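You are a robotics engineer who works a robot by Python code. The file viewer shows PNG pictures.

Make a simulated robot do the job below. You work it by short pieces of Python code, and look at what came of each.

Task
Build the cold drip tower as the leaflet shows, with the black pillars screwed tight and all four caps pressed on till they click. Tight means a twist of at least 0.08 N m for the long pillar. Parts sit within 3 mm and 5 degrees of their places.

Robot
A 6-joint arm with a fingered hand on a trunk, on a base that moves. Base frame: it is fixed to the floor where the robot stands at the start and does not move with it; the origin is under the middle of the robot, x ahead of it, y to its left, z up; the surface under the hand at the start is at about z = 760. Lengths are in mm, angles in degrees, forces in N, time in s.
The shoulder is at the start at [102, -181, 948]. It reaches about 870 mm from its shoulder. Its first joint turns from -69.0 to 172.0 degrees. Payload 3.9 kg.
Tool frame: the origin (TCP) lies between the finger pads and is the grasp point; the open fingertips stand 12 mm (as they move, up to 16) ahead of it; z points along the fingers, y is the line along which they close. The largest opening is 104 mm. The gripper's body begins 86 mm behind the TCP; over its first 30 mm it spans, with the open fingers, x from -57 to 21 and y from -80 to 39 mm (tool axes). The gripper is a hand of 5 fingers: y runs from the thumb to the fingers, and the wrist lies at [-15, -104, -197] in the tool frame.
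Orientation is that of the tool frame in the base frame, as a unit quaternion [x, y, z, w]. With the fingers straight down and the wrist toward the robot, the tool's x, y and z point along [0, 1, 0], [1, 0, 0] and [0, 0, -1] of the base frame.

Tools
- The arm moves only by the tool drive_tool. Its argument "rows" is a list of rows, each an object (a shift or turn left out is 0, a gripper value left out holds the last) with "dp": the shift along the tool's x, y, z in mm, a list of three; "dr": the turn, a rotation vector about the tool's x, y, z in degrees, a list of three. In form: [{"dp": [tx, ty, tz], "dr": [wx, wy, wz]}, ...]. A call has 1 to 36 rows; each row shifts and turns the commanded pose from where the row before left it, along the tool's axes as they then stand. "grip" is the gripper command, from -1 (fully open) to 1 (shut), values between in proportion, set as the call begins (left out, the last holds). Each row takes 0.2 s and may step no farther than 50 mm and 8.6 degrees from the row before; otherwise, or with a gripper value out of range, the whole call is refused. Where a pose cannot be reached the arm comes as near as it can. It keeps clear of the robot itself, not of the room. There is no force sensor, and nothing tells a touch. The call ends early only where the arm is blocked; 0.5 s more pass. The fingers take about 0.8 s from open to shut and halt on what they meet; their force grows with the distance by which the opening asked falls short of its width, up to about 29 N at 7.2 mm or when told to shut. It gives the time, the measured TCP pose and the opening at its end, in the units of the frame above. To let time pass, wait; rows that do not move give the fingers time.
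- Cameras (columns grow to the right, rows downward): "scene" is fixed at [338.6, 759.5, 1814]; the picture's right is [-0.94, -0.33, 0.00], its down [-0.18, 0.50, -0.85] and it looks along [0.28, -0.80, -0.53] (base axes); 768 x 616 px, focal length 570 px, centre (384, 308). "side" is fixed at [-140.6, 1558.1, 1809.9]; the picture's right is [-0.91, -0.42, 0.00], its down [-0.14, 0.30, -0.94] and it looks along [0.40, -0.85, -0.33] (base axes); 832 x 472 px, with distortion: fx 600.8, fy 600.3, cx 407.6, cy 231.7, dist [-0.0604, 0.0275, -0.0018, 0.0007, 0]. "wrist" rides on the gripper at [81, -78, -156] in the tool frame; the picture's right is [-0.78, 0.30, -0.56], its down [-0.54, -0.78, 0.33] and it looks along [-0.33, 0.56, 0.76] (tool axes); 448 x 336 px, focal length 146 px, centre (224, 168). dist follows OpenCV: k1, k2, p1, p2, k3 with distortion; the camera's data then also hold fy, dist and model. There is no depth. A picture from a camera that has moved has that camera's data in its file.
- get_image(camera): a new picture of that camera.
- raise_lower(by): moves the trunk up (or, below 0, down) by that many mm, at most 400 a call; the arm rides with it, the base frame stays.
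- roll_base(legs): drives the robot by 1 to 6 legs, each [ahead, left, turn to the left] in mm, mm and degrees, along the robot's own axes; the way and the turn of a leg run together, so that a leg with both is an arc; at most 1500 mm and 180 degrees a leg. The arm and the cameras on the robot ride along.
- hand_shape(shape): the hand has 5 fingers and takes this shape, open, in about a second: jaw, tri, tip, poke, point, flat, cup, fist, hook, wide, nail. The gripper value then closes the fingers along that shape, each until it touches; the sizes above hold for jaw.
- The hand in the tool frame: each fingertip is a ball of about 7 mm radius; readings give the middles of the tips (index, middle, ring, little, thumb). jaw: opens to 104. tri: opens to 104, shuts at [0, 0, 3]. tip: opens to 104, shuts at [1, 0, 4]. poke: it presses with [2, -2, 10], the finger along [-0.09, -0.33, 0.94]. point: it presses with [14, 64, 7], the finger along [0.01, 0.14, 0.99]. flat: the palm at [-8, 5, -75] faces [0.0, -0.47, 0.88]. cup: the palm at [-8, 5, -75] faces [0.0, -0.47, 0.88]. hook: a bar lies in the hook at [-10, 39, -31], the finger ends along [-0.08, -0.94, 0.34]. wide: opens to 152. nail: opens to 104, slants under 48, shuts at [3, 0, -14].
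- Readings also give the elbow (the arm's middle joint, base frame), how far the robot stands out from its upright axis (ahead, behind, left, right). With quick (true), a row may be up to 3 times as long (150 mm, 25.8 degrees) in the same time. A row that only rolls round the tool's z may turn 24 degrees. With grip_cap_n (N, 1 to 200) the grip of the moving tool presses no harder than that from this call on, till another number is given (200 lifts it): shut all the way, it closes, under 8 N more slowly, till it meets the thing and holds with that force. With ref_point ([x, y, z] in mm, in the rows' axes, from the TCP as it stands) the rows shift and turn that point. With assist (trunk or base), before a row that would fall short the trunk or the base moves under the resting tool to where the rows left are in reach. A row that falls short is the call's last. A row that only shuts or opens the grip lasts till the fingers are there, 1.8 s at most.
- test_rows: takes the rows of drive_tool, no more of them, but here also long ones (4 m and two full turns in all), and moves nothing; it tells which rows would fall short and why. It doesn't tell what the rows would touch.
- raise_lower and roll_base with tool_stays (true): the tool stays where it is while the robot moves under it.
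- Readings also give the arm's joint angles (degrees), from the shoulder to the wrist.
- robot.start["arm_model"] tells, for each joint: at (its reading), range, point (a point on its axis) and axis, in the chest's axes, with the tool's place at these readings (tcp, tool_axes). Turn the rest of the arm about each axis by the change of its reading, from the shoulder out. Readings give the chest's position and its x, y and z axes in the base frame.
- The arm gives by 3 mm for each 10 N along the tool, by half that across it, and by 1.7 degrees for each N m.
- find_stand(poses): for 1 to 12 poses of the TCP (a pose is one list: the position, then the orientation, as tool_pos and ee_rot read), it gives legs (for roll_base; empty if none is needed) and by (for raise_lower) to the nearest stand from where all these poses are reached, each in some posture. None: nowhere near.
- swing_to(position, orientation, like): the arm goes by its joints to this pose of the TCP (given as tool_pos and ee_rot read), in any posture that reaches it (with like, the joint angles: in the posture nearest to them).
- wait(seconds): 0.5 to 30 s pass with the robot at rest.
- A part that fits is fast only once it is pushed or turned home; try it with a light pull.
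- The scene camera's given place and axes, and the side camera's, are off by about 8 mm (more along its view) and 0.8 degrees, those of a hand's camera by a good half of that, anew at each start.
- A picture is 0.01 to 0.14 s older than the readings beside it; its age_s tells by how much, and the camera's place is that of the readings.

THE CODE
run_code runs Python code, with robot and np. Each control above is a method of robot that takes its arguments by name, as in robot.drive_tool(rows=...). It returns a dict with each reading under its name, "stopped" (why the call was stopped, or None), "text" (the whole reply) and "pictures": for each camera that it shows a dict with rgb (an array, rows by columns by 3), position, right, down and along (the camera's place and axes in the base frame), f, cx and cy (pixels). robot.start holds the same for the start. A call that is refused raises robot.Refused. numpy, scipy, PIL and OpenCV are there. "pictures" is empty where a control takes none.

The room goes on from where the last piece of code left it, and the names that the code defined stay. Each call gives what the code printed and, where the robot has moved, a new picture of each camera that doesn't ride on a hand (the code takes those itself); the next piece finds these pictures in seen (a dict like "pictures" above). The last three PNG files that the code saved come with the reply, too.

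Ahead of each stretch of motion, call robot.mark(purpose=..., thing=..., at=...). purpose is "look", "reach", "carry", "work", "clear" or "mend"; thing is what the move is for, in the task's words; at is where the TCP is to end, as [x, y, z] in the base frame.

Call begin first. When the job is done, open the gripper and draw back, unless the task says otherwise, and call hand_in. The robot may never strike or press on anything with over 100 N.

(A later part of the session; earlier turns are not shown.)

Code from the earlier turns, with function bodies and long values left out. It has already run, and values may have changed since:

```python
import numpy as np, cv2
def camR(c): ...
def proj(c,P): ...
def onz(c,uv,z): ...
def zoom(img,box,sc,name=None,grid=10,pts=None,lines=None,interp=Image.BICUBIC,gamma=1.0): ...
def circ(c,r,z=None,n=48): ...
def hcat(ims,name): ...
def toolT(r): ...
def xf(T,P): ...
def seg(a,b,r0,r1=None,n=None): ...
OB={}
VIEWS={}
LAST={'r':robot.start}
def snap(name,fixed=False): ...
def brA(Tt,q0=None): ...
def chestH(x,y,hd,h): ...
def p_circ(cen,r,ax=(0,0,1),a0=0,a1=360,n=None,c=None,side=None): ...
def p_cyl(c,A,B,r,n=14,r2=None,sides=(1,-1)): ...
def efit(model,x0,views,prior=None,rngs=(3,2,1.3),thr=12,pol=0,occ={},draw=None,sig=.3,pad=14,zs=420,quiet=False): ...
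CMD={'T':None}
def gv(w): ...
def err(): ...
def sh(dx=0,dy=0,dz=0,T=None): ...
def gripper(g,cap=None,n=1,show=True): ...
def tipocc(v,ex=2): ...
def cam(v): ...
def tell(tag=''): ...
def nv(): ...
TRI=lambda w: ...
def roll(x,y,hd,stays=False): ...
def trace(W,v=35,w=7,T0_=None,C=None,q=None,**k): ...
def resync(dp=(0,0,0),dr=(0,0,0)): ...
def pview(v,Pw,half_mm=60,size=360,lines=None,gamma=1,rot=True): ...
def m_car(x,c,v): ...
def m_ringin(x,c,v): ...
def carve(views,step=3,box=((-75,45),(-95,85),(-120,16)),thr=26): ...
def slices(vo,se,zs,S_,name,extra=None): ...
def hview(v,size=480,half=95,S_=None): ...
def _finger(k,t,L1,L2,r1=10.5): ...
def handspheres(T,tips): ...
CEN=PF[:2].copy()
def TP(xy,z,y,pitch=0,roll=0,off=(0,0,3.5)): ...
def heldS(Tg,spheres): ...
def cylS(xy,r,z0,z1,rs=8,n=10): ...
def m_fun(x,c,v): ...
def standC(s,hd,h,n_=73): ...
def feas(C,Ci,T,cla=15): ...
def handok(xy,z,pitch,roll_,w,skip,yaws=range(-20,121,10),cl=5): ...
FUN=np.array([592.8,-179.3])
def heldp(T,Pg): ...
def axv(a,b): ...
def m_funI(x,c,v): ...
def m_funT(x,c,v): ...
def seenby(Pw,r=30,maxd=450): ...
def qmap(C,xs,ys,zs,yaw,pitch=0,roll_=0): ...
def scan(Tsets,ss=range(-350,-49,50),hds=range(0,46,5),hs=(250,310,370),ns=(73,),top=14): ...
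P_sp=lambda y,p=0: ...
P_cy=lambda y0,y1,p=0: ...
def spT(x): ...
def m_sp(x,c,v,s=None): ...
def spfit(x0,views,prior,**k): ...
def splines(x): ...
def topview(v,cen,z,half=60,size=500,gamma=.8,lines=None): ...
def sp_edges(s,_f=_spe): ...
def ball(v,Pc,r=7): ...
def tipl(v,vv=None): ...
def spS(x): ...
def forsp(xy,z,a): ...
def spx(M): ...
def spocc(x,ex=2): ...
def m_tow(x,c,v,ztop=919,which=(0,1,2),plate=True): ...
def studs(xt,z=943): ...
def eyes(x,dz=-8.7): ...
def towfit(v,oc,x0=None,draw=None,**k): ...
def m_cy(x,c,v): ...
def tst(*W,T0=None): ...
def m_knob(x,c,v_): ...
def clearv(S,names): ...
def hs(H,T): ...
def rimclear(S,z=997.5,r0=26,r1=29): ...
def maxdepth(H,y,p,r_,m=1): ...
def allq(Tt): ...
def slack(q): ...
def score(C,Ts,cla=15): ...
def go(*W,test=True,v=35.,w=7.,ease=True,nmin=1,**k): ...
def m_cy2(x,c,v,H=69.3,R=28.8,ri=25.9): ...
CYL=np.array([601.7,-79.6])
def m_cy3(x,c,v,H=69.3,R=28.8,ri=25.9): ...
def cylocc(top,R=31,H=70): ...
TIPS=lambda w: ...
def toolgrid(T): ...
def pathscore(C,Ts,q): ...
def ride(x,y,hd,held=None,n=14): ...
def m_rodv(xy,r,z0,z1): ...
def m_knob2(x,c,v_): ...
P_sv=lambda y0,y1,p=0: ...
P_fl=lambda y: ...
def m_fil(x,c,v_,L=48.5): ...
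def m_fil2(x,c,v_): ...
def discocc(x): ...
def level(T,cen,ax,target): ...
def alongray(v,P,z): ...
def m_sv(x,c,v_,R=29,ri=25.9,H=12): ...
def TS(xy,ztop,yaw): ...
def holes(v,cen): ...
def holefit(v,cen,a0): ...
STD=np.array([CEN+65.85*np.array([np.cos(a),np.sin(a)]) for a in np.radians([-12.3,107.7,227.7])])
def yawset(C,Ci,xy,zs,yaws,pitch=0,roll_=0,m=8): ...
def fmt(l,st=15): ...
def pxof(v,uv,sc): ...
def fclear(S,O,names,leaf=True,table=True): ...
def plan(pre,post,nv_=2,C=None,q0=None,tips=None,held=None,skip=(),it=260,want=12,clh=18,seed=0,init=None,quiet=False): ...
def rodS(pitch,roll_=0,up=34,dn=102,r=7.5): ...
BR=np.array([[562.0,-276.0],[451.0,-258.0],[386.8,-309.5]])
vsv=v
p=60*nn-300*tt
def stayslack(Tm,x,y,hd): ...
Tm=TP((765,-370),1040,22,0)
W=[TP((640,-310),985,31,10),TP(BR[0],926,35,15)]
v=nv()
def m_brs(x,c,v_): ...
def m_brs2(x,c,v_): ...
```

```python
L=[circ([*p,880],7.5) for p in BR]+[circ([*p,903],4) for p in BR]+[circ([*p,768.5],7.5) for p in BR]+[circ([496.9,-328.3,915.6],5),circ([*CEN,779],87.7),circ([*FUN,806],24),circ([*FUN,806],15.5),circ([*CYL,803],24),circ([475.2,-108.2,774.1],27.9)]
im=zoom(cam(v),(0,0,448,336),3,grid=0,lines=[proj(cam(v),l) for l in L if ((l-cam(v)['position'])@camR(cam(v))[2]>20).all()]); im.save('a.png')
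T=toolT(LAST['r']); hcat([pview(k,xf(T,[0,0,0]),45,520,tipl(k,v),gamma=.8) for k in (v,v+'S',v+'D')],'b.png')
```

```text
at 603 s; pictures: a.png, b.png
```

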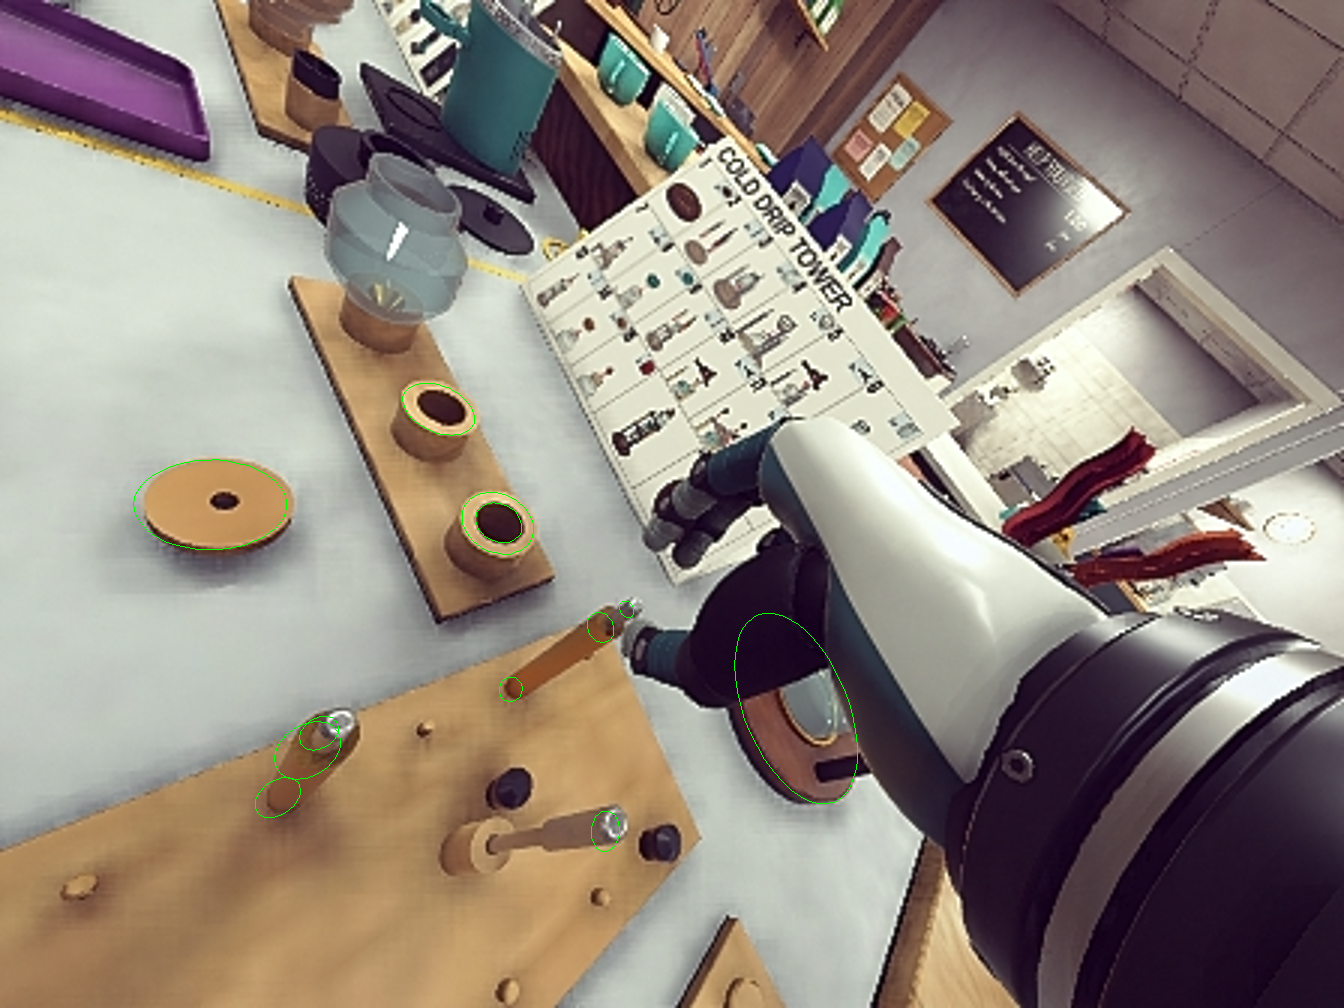

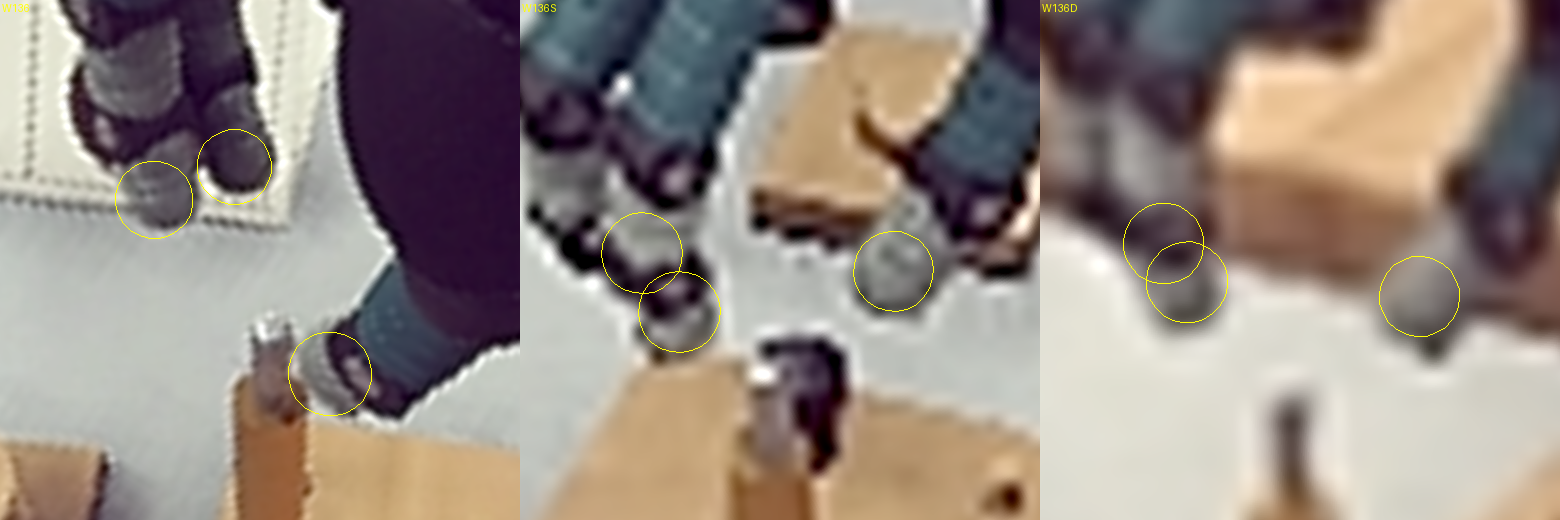

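```python
resync((-1,1.5,0.2)); g1=np.array([564.8,-276.9]); yv=np.array([np.cos(np.radians(35)),np.sin(np.radians(35))])
go(TP(g1+yv*.8,905,35,15),TP(g1+yv*.8,867,35,15),v=18,skip=('br1','br1s'),show=False); tell('down')
gripper(1,cap=12,show=False); tell('grip')
v=nv(); snap(v,True); Tg=toolT(LAST['r'])
hcat([pview(k,[*g1,850],70,520,gamma=.8) for k in (v,v+'S',v+'D')],'a.png')
```

```text
down t 604.1 [564.9, -277.2, 870.8] yaw 35.1 err [0.2, -0.2, 0.4] 0.14 open 28.3 [[8.1, 21.8, 4.1], [-9.1, 21.7, 4.2], [0.3, -23.0, 3.3]]
grip t 605.5 [564.8, -277.5, 871.0] yaw 35.1 err [0.1, -0.5, 0.6] 0.14 open 8.6 [[9.4, 13.1, 4.3], [-7.3, 6.4, 4.0], [-0.5, -15.4, 2.5]]
at 605 s; pictures: scene, side, a.png
```

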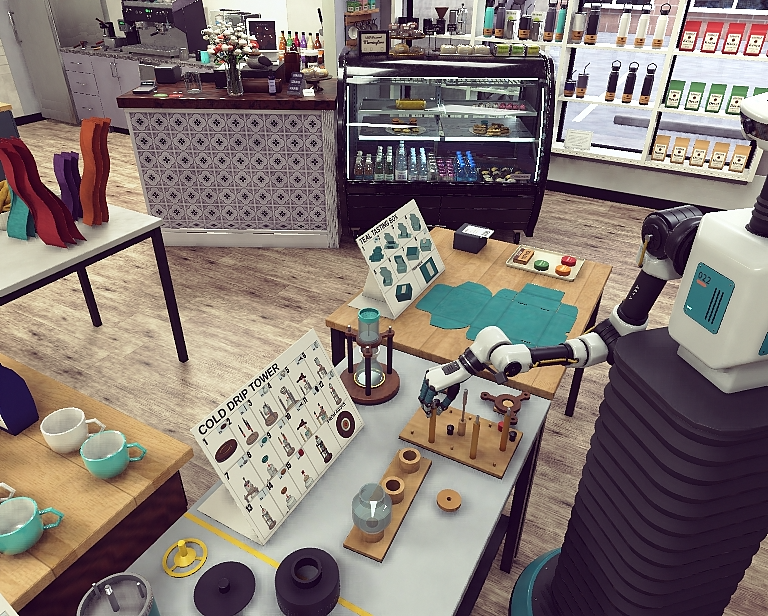

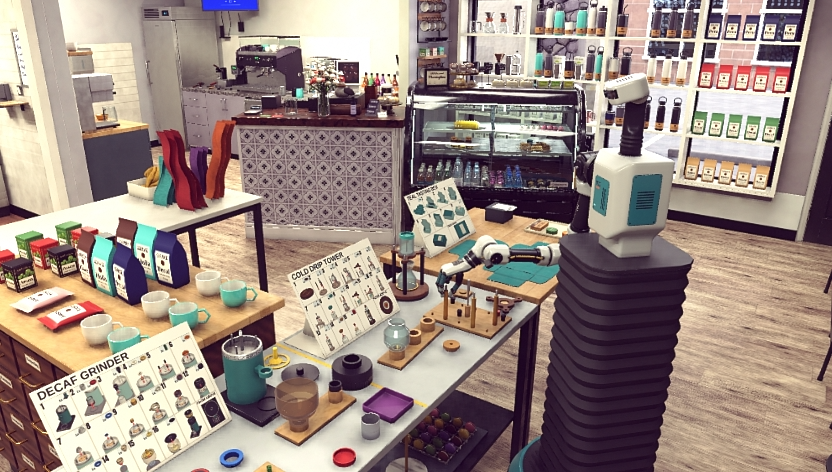

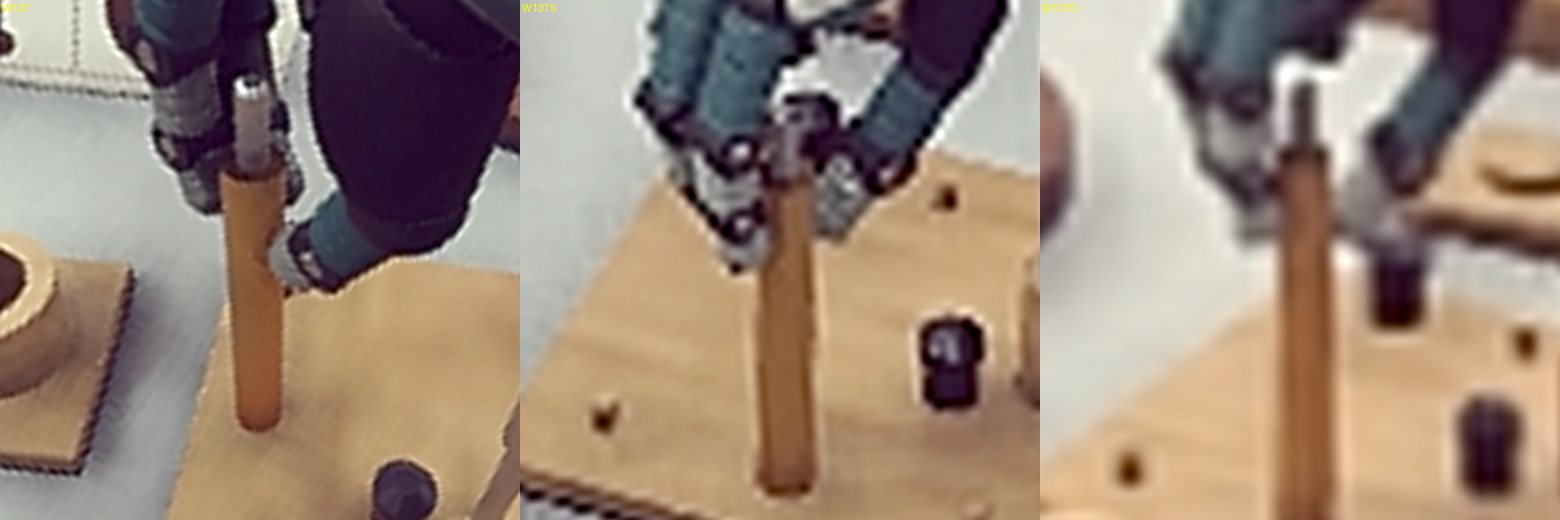

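```python
robot.mark(purpose='carry',thing='brass pillar',at=[860,-456,1031])
OB.pop('br1'); OB.pop('br1s')
HR=rodS(15,dn=99,up=36)
W=plan([CMD['T'],sh(dz=25)],[TP(STD[0],1075,8,15),TP(STD[0],1056,8,15)],held=HR,it=200,clh=30,init=[[640,-330,960,28],[790,-345,1065,15]])[1:]
trace(W,held=HR)
```

```text
plan [[725, -326, 1002, 48], [816, -333, 1050, 28]] [np.float64(16.4), np.float64(26.4), (28.9, 'cylT'), np.int64(12)]
sim: n 16 ik True margin 36 elbow 54 arm 99 needle hand 25 needle held 12 pCs qend [44.0, 37.0, 0.0, 54.0, 20.0, -51.0, 7.0]
   [(13, 104, -47), (23, 107, -53), (34, 99, -53), (37, 86, -56), (33, 73, -58), (29, 64, -56), (32, 59, -54), (36, 55, -52)]
at 605 s; pictures: none, as the robot has not moved
```

```python
W=[sh(dz=25),TP((640,-300),965,30,15),TP((745,-335),1055,21,15),TP((825,-380),1074,13,15),TP(STD[0]+[-1,6],1066,9,15),TP(STD[0],1056,8,15)]
trace(W,held=HR)
go(*W,held=HR,v=36)
v=nv(); snap(v,True); T=toolT(LAST['r'])
def m_rodh(x,c,v_,L=99.,r=7.5):
    """held rod: place at the fingertips (world x,y), lean x,y, extra length"""
    Tv=VIEWS[v_ if VIEWS[v_][0]=='W' else v_[:-1]][1]['T']; z=xf(Tv,[0,0,3.5])[2]; A=np.array([x[0],x[1],z]); ax=axv(x[2],x[3]); B=A-ax*(L+x[4])
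    return [p_cyl(c,A-ax*16,B+ax*3,r,26),p_circ(B,r-.5,ax,c=c,side='near',a1=60,n=7)]
a0=xf(T,[1,-1,3.5])
xr=efit(m_rodh,[*a0[:2],0,0,0],[v,v+'S',v+'D'],prior=[2,2,4,4,2],draw='b.png',thr=8,rngs=(4,2.5,1.5,1.2),occ={v:np.vstack([tipocc(v),cylocc([*CEN,1010],32,82)])})
hcat([pview(k,[*STD[0],990],80,520,gamma=.8) for k in (v,v+'S',v+'D')],'a.png')
```

```text
sim: n 15 ik True margin 36 elbow 54 arm 97 needle hand 25 needle held 12 pCs qend [44.0, 37.0, 0.0, 54.0, 20.0, -51.0, 7.0]
   [(13, 104, -47), (19, 107, -54), (25, 103, -58), (29, 99, -63), (30, 89, -64), (31, 74, -61), (34, 60, -55), (36, 53, -50)]
sim: n 15 ik True margin 36 elbow 54 arm 97 needle hand 25 needle held 12 pCs qend [44.0, 37.0, 0.0, 54.0, 20.0, -51.0, 7.0]
t 609.8 pos [859.3, -455.4, 1057.8] ypr [8.1, 14.8, -0.2] err [0.3, 0.8, -1.6] [-0.3, 0.2, 0.1] open 4.5
[862.01, -452.04, -2.19, 1.5, -0.92] sd [0.65, 0.5, 0.55, 0.46, 0.68] {'W138': (55, 0.17), 'W138S': (59, 0.07), 'W138D': (56, 0.33)}
at 610 s; pictures: scene, side, b.png, a.png
```

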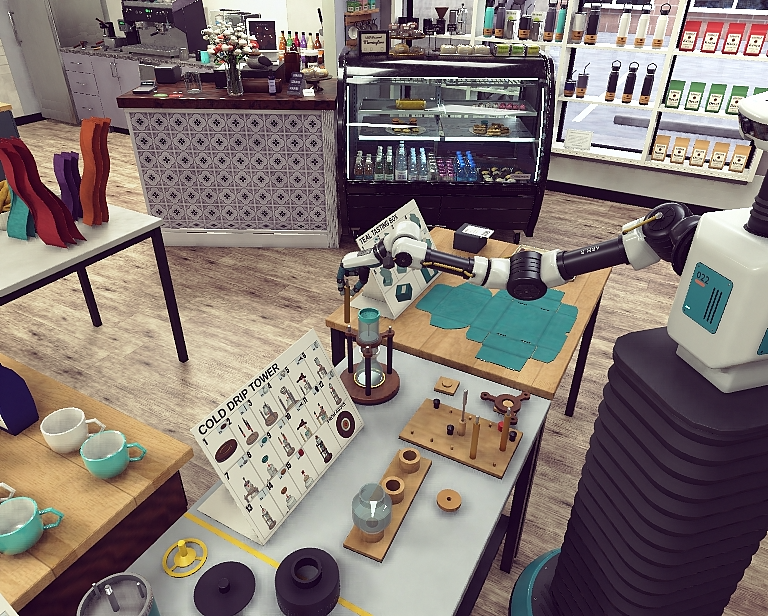

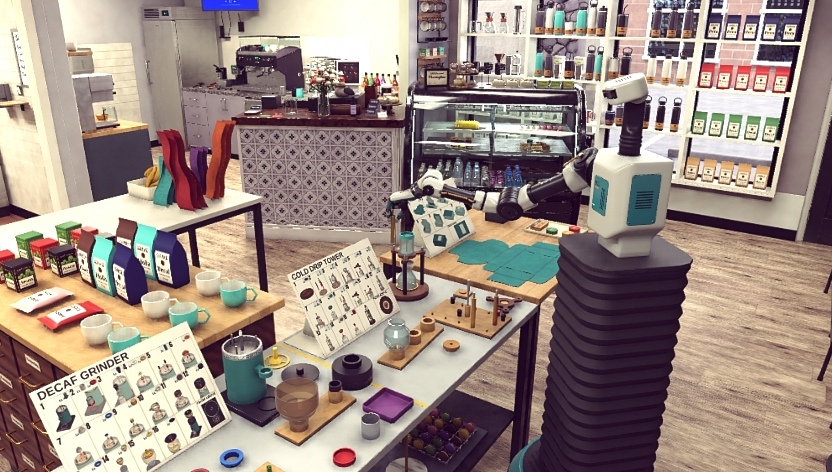

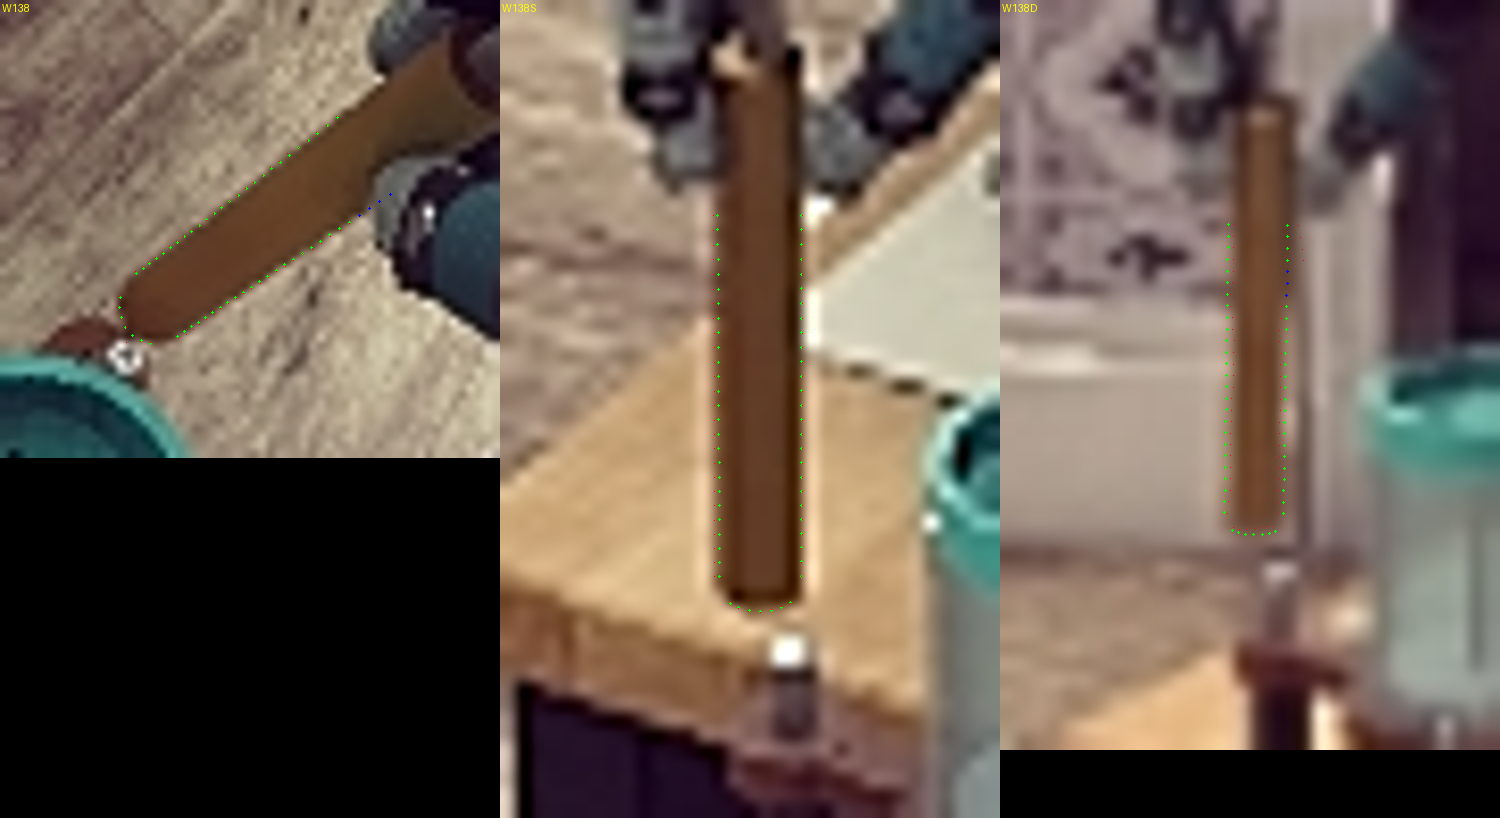

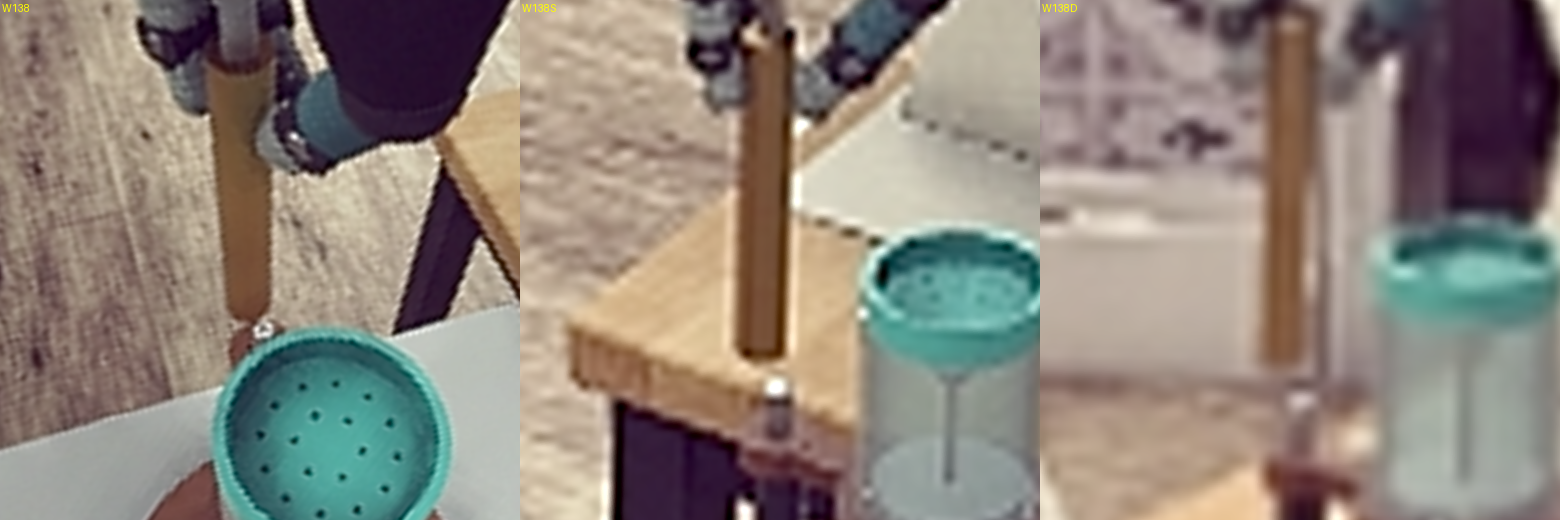

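```python
def latdir(v,P): d=np.array(P[:2])-cam(v)['position'][:2]; d/=np.linalg.norm(d); return np.array([d[1],-d[0]])
def blob(v,P,rad=5.,show_=False):
    """centre of a stud's bright top"""
    c=cam(v); u=proj(c,np.array(P,float)); D=np.linalg.norm(P-c['position']); rp=c['f']*rad/D*1.1
    g=c['rgb'].astype(float).min(2); Y,X=np.mgrid[:g.shape[0],:g.shape[1]]+.5
    for it in range(4):
        m=np.hypot(X-u[0],Y-u[1])<rp*(1.7 if it==0 else 1.15); th=g[m].max()*.8; w=np.clip(g-th,0,None)*m; u=np.array([(w*X).sum(),(w*Y).sum()])/w.sum()
    return onz(c,u,P[2])
def rodend(v,x,L=99.):
    Tv=VIEWS[v if VIEWS[v][0]=='W' else v[:-1]][1]['T']; A=np.array([x[0],x[1],xf(Tv,[0,0,3.5])[2]]); return A,A-axv(x[2],x[3])*(L+x[4])
def towerocc(z=1010): return cylocc([*CEN,z],31,z-928)
def rodoff(v,xr,k,ztop=943,zb=(800,912),sp=None,extra=[],pol=0):
    rows=[];rhs=[]; S0=np.array([*STD[k],ztop]); oc=np.vstack([tipocc(v),towerocc()]+extra)
    for w,wt in ((v,1/.35),(v+'S',1/.3),(v+'D',1/.7)):
        x=efit(m_rodh,xr,[w],prior=[1.5,1.5,2,2,2],thr=8,rngs=(2,1.5,1.2),occ={w:oc},quiet=True); B=rodend(w,x)[1]; u=latdir(w,S0)
        if w==v:
            sp=spfit([*CEN,927.7,-12.3,0,0] if sp is None else sp,[v],[4,4,.3,1,.1,.1],occ={v:np.vstack([oc,seg(*rodend(v,x),10)])},quiet=True); s1=eyes(sp,0)[k]; s2=blob(v,np.array([*s1[:2],ztop-.5]))
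            print('  wrist stud by plate',s1[:2].round(1),'by its top',s2[:2].round(1),'lateral diff %.1f'%((s2-s1)[:2]@u)); s=(s1[:2]+s2[:2])/2 if abs((s2-s1)[:2]@u)<1.2 else s1[:2]; Bw=B; sw=s
        else:
            y=efit(lambda y,c,_:[p_cyl(c,[y[0],y[1],zb[0]],[y[0]+y[2],y[1]+y[3],zb[1]],7.5,30)],[*STD[k],0,0],[w],prior=[2,2,.4,.4],thr=8,rngs=(2,1.3),pol=1,quiet=True); s=y[:2]+y[2:]*(ztop-zb[0])/(zb[1]-zb[0])
        rows.append(u*wt); rhs.append((B[:2]-s)@u*wt); print('  ',w,'dir %.0f'%np.degrees(np.arctan2(u[1],u[0])),'off %.2f'%((B[:2]-s)@u),'z %.1f'%B[2])
    d=np.linalg.lstsq(np.array(rows),np.array(rhs),rcond=None)[0]; print('  offset',d.round(2),' wrist alone',(Bw[:2]-sw).round(1)); return d,sp
d,sp=rodoff(v,xr,0); print(rodend(v,xr))
```

```text
wrist stud by plate [ 861.1 -457.8] by its top [ 861.1 -457.6] lateral diff -0.2
   W138 dir -117 off -4.66 z 963.2
   W138S dir -157 off -5.76 z 956.8
   W138D dir -154 off -6.11 z 957.2
  offset [5.2 2.6]  wrist alone [0.8 4.8]
(array([ 862. , -452. , 1054.4]), array([ 865.7, -454.6,  956.4]))
at 610 s; pictures: none, as the robot has not moved
```

```python
def rodstep(v,xr,d,zt):
    A,B=rodend(v,xr); T=toolT(LAST['r']); Tn=level(T,B,axv(xr[2],xr[3]),[B[0]-d[0],B[1]-d[1],zt]); M=Tn@np.linalg.inv(T)
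    return M@CMD['T'],xf(np.linalg.inv(T),A),xf(np.linalg.inv(T),B)
def refit(v,At,Bt,xr,draw='b.png',extra=[]):
    T=VIEWS[v][1]['T']; A,B=xf(T,At),xf(T,Bt); l=np.degrees((A-B)[:2]/(A-B)[2])
    return efit(m_rodh,[*A[:2],*l,xr[4]],[v,v+'S',v+'D'],prior=[2,2,3,3,1],draw=draw,thr=8,rngs=(2.5,1.5,1.2),occ={v:np.vstack([tipocc(v),towerocc()]+extra)})
Tn,At,Bt=rodstep(v,xr,d,946.5)
go(sh(dz=3,T=Tn),Tn,v=7,check=False)
v=nv(); snap(v,True); xr=refit(v,At,Bt,xr); d,sp=rodoff(v,xr,0,sp=sp)
hcat([pview(k,[*STD[0],950],35,520,gamma=.8) for k in (v,v+'S',v+'D')],'a.png')
```

```text
t 610.8 pos [857.1, -462.6, 1049.0] ypr [7.5, 12.8, 1.9] err [-0.6, -1.1, -0.5] [0.1, 0.2, -0.1] open 3.8
[860.09, -458.68, -0.21, -1.01, -0.97] sd [0.59, 0.47, 0.57, 0.46, 0.56] {'W139': (48, 0.17), 'W139S': (59, 0.07), 'W139D': (59, 0.18)}
  wrist stud by plate [ 860.7 -458.2] by its top [ 853.7 -460.9] lateral diff 5.3
   W139 dir -114 off -1.31 z 947.6
   W139S dir -157 off -0.29 z 947.9
   W139D dir -154 off -0.03 z 948.3
  offset [-0.4  1.6]  wrist alone [-3.4  2.9]
at 611 s; pictures: scene, side, b.png, a.png
```

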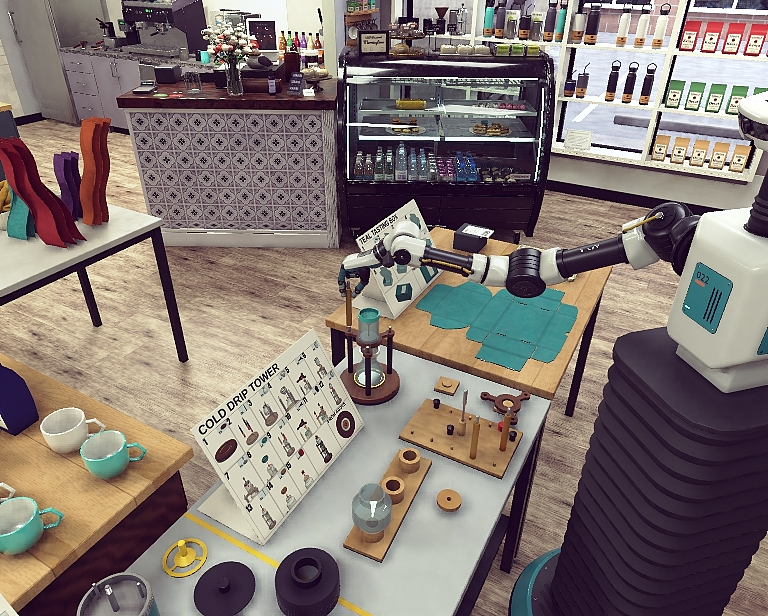

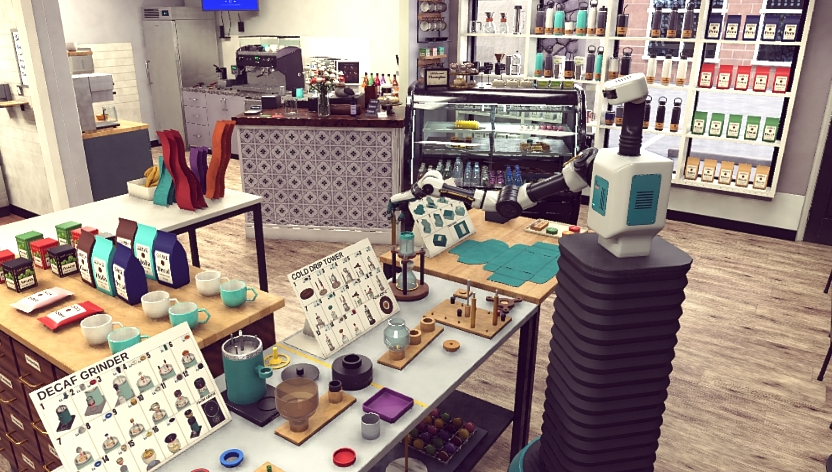

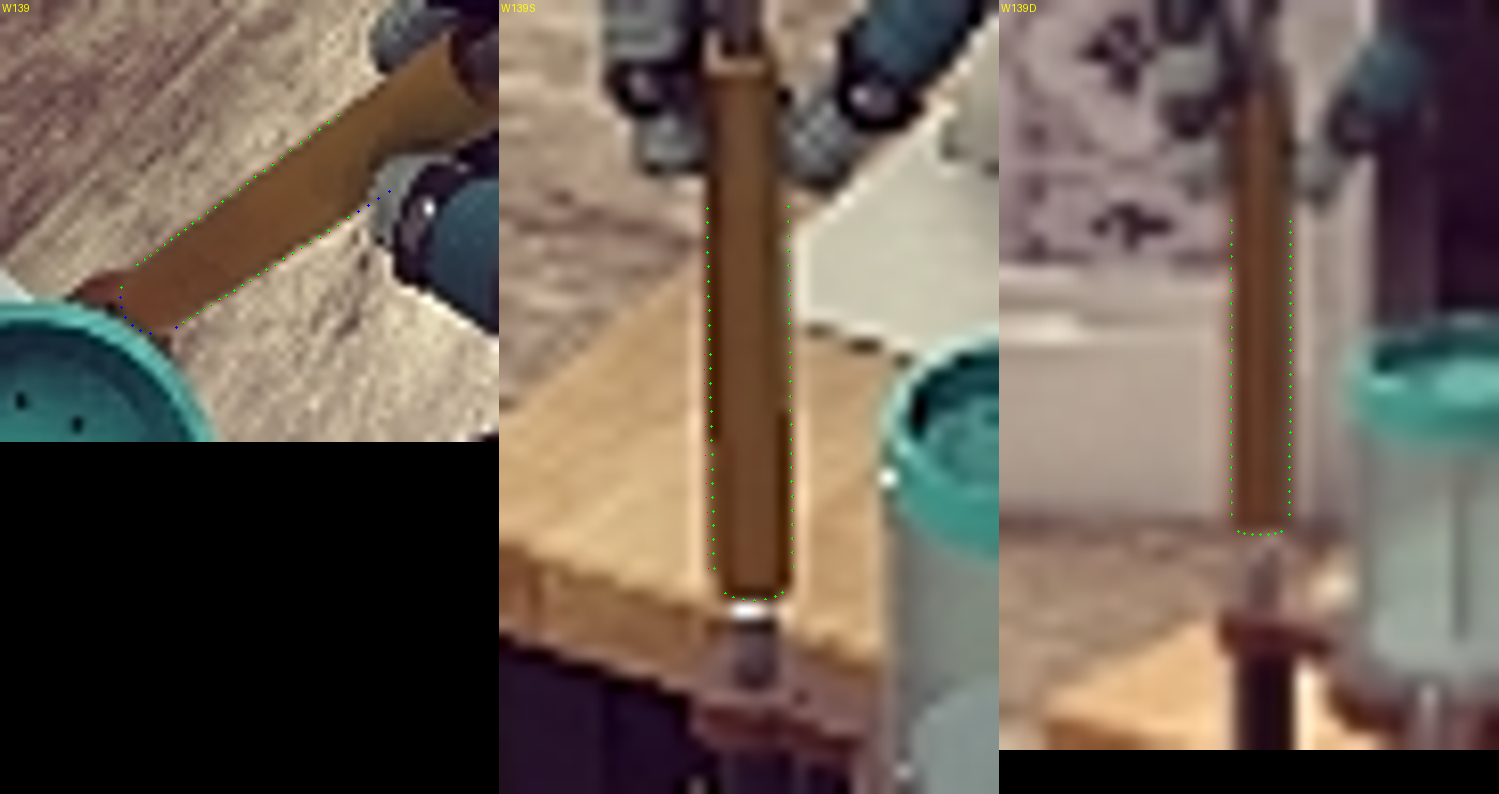

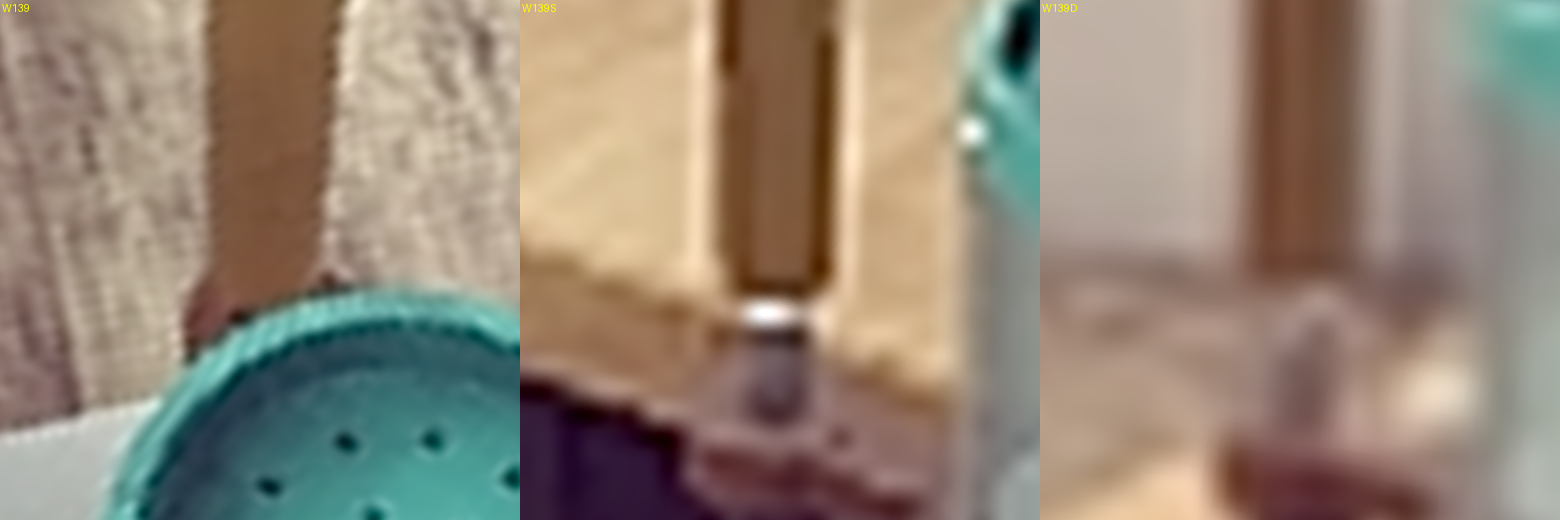

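```python
xr_=xr.copy(); xr_[2:4]*=.7
Tn,At,Bt=rodstep(v,xr_,d*.9,945); e0=err()[0][2]
go(Tn,sh(dz=-5.5,T=Tn),v=3.5,check=False,show=False); tell('3 in')
if err()[0][2]-e0<1.5: go(sh(dz=-11),v=5,check=False,show=False); tell('in')
v=nv(); snap(v,True); xr=refit(v,At,Bt,xr); print(rodend(v,xr))
hcat([pview(k,[*STD[0],945],35,520,gamma=.8) for k in (v,v+'S',v+'D')],'a.png')
```

```text
3 in t 612.1 [858.3, -462.2, 1040.4] yaw 7.5 err [-0.0, -0.5, -1.1] -0.14 open 3.9 [[8.8, 12.0, 4.8], [-8.8, 2.6, 3.5], [0.5, -10.7, 2.3]]
in t 613.1 [858.6, -462.6, 1030.9] yaw 7.5 err [0.3, -0.9, 0.4] -0.14 open 3.9 [[8.8, 12.0, 4.8], [-8.8, 2.6, 3.5], [0.5, -10.7, 2.3]]
[860.28, -457.47, 0.01, -0.39, -0.49] sd [0.69, 0.56, 0.66, 0.62, 0.9] {'W140': (35, 0.07), 'W140S': (58, 0.2), 'W140D': (59, 0.14)}
(array([ 860.3, -457.5, 1027.5]), array([ 860.3, -456.8,  929. ]))
at 613 s; pictures: scene, side, b.png, a.png
```

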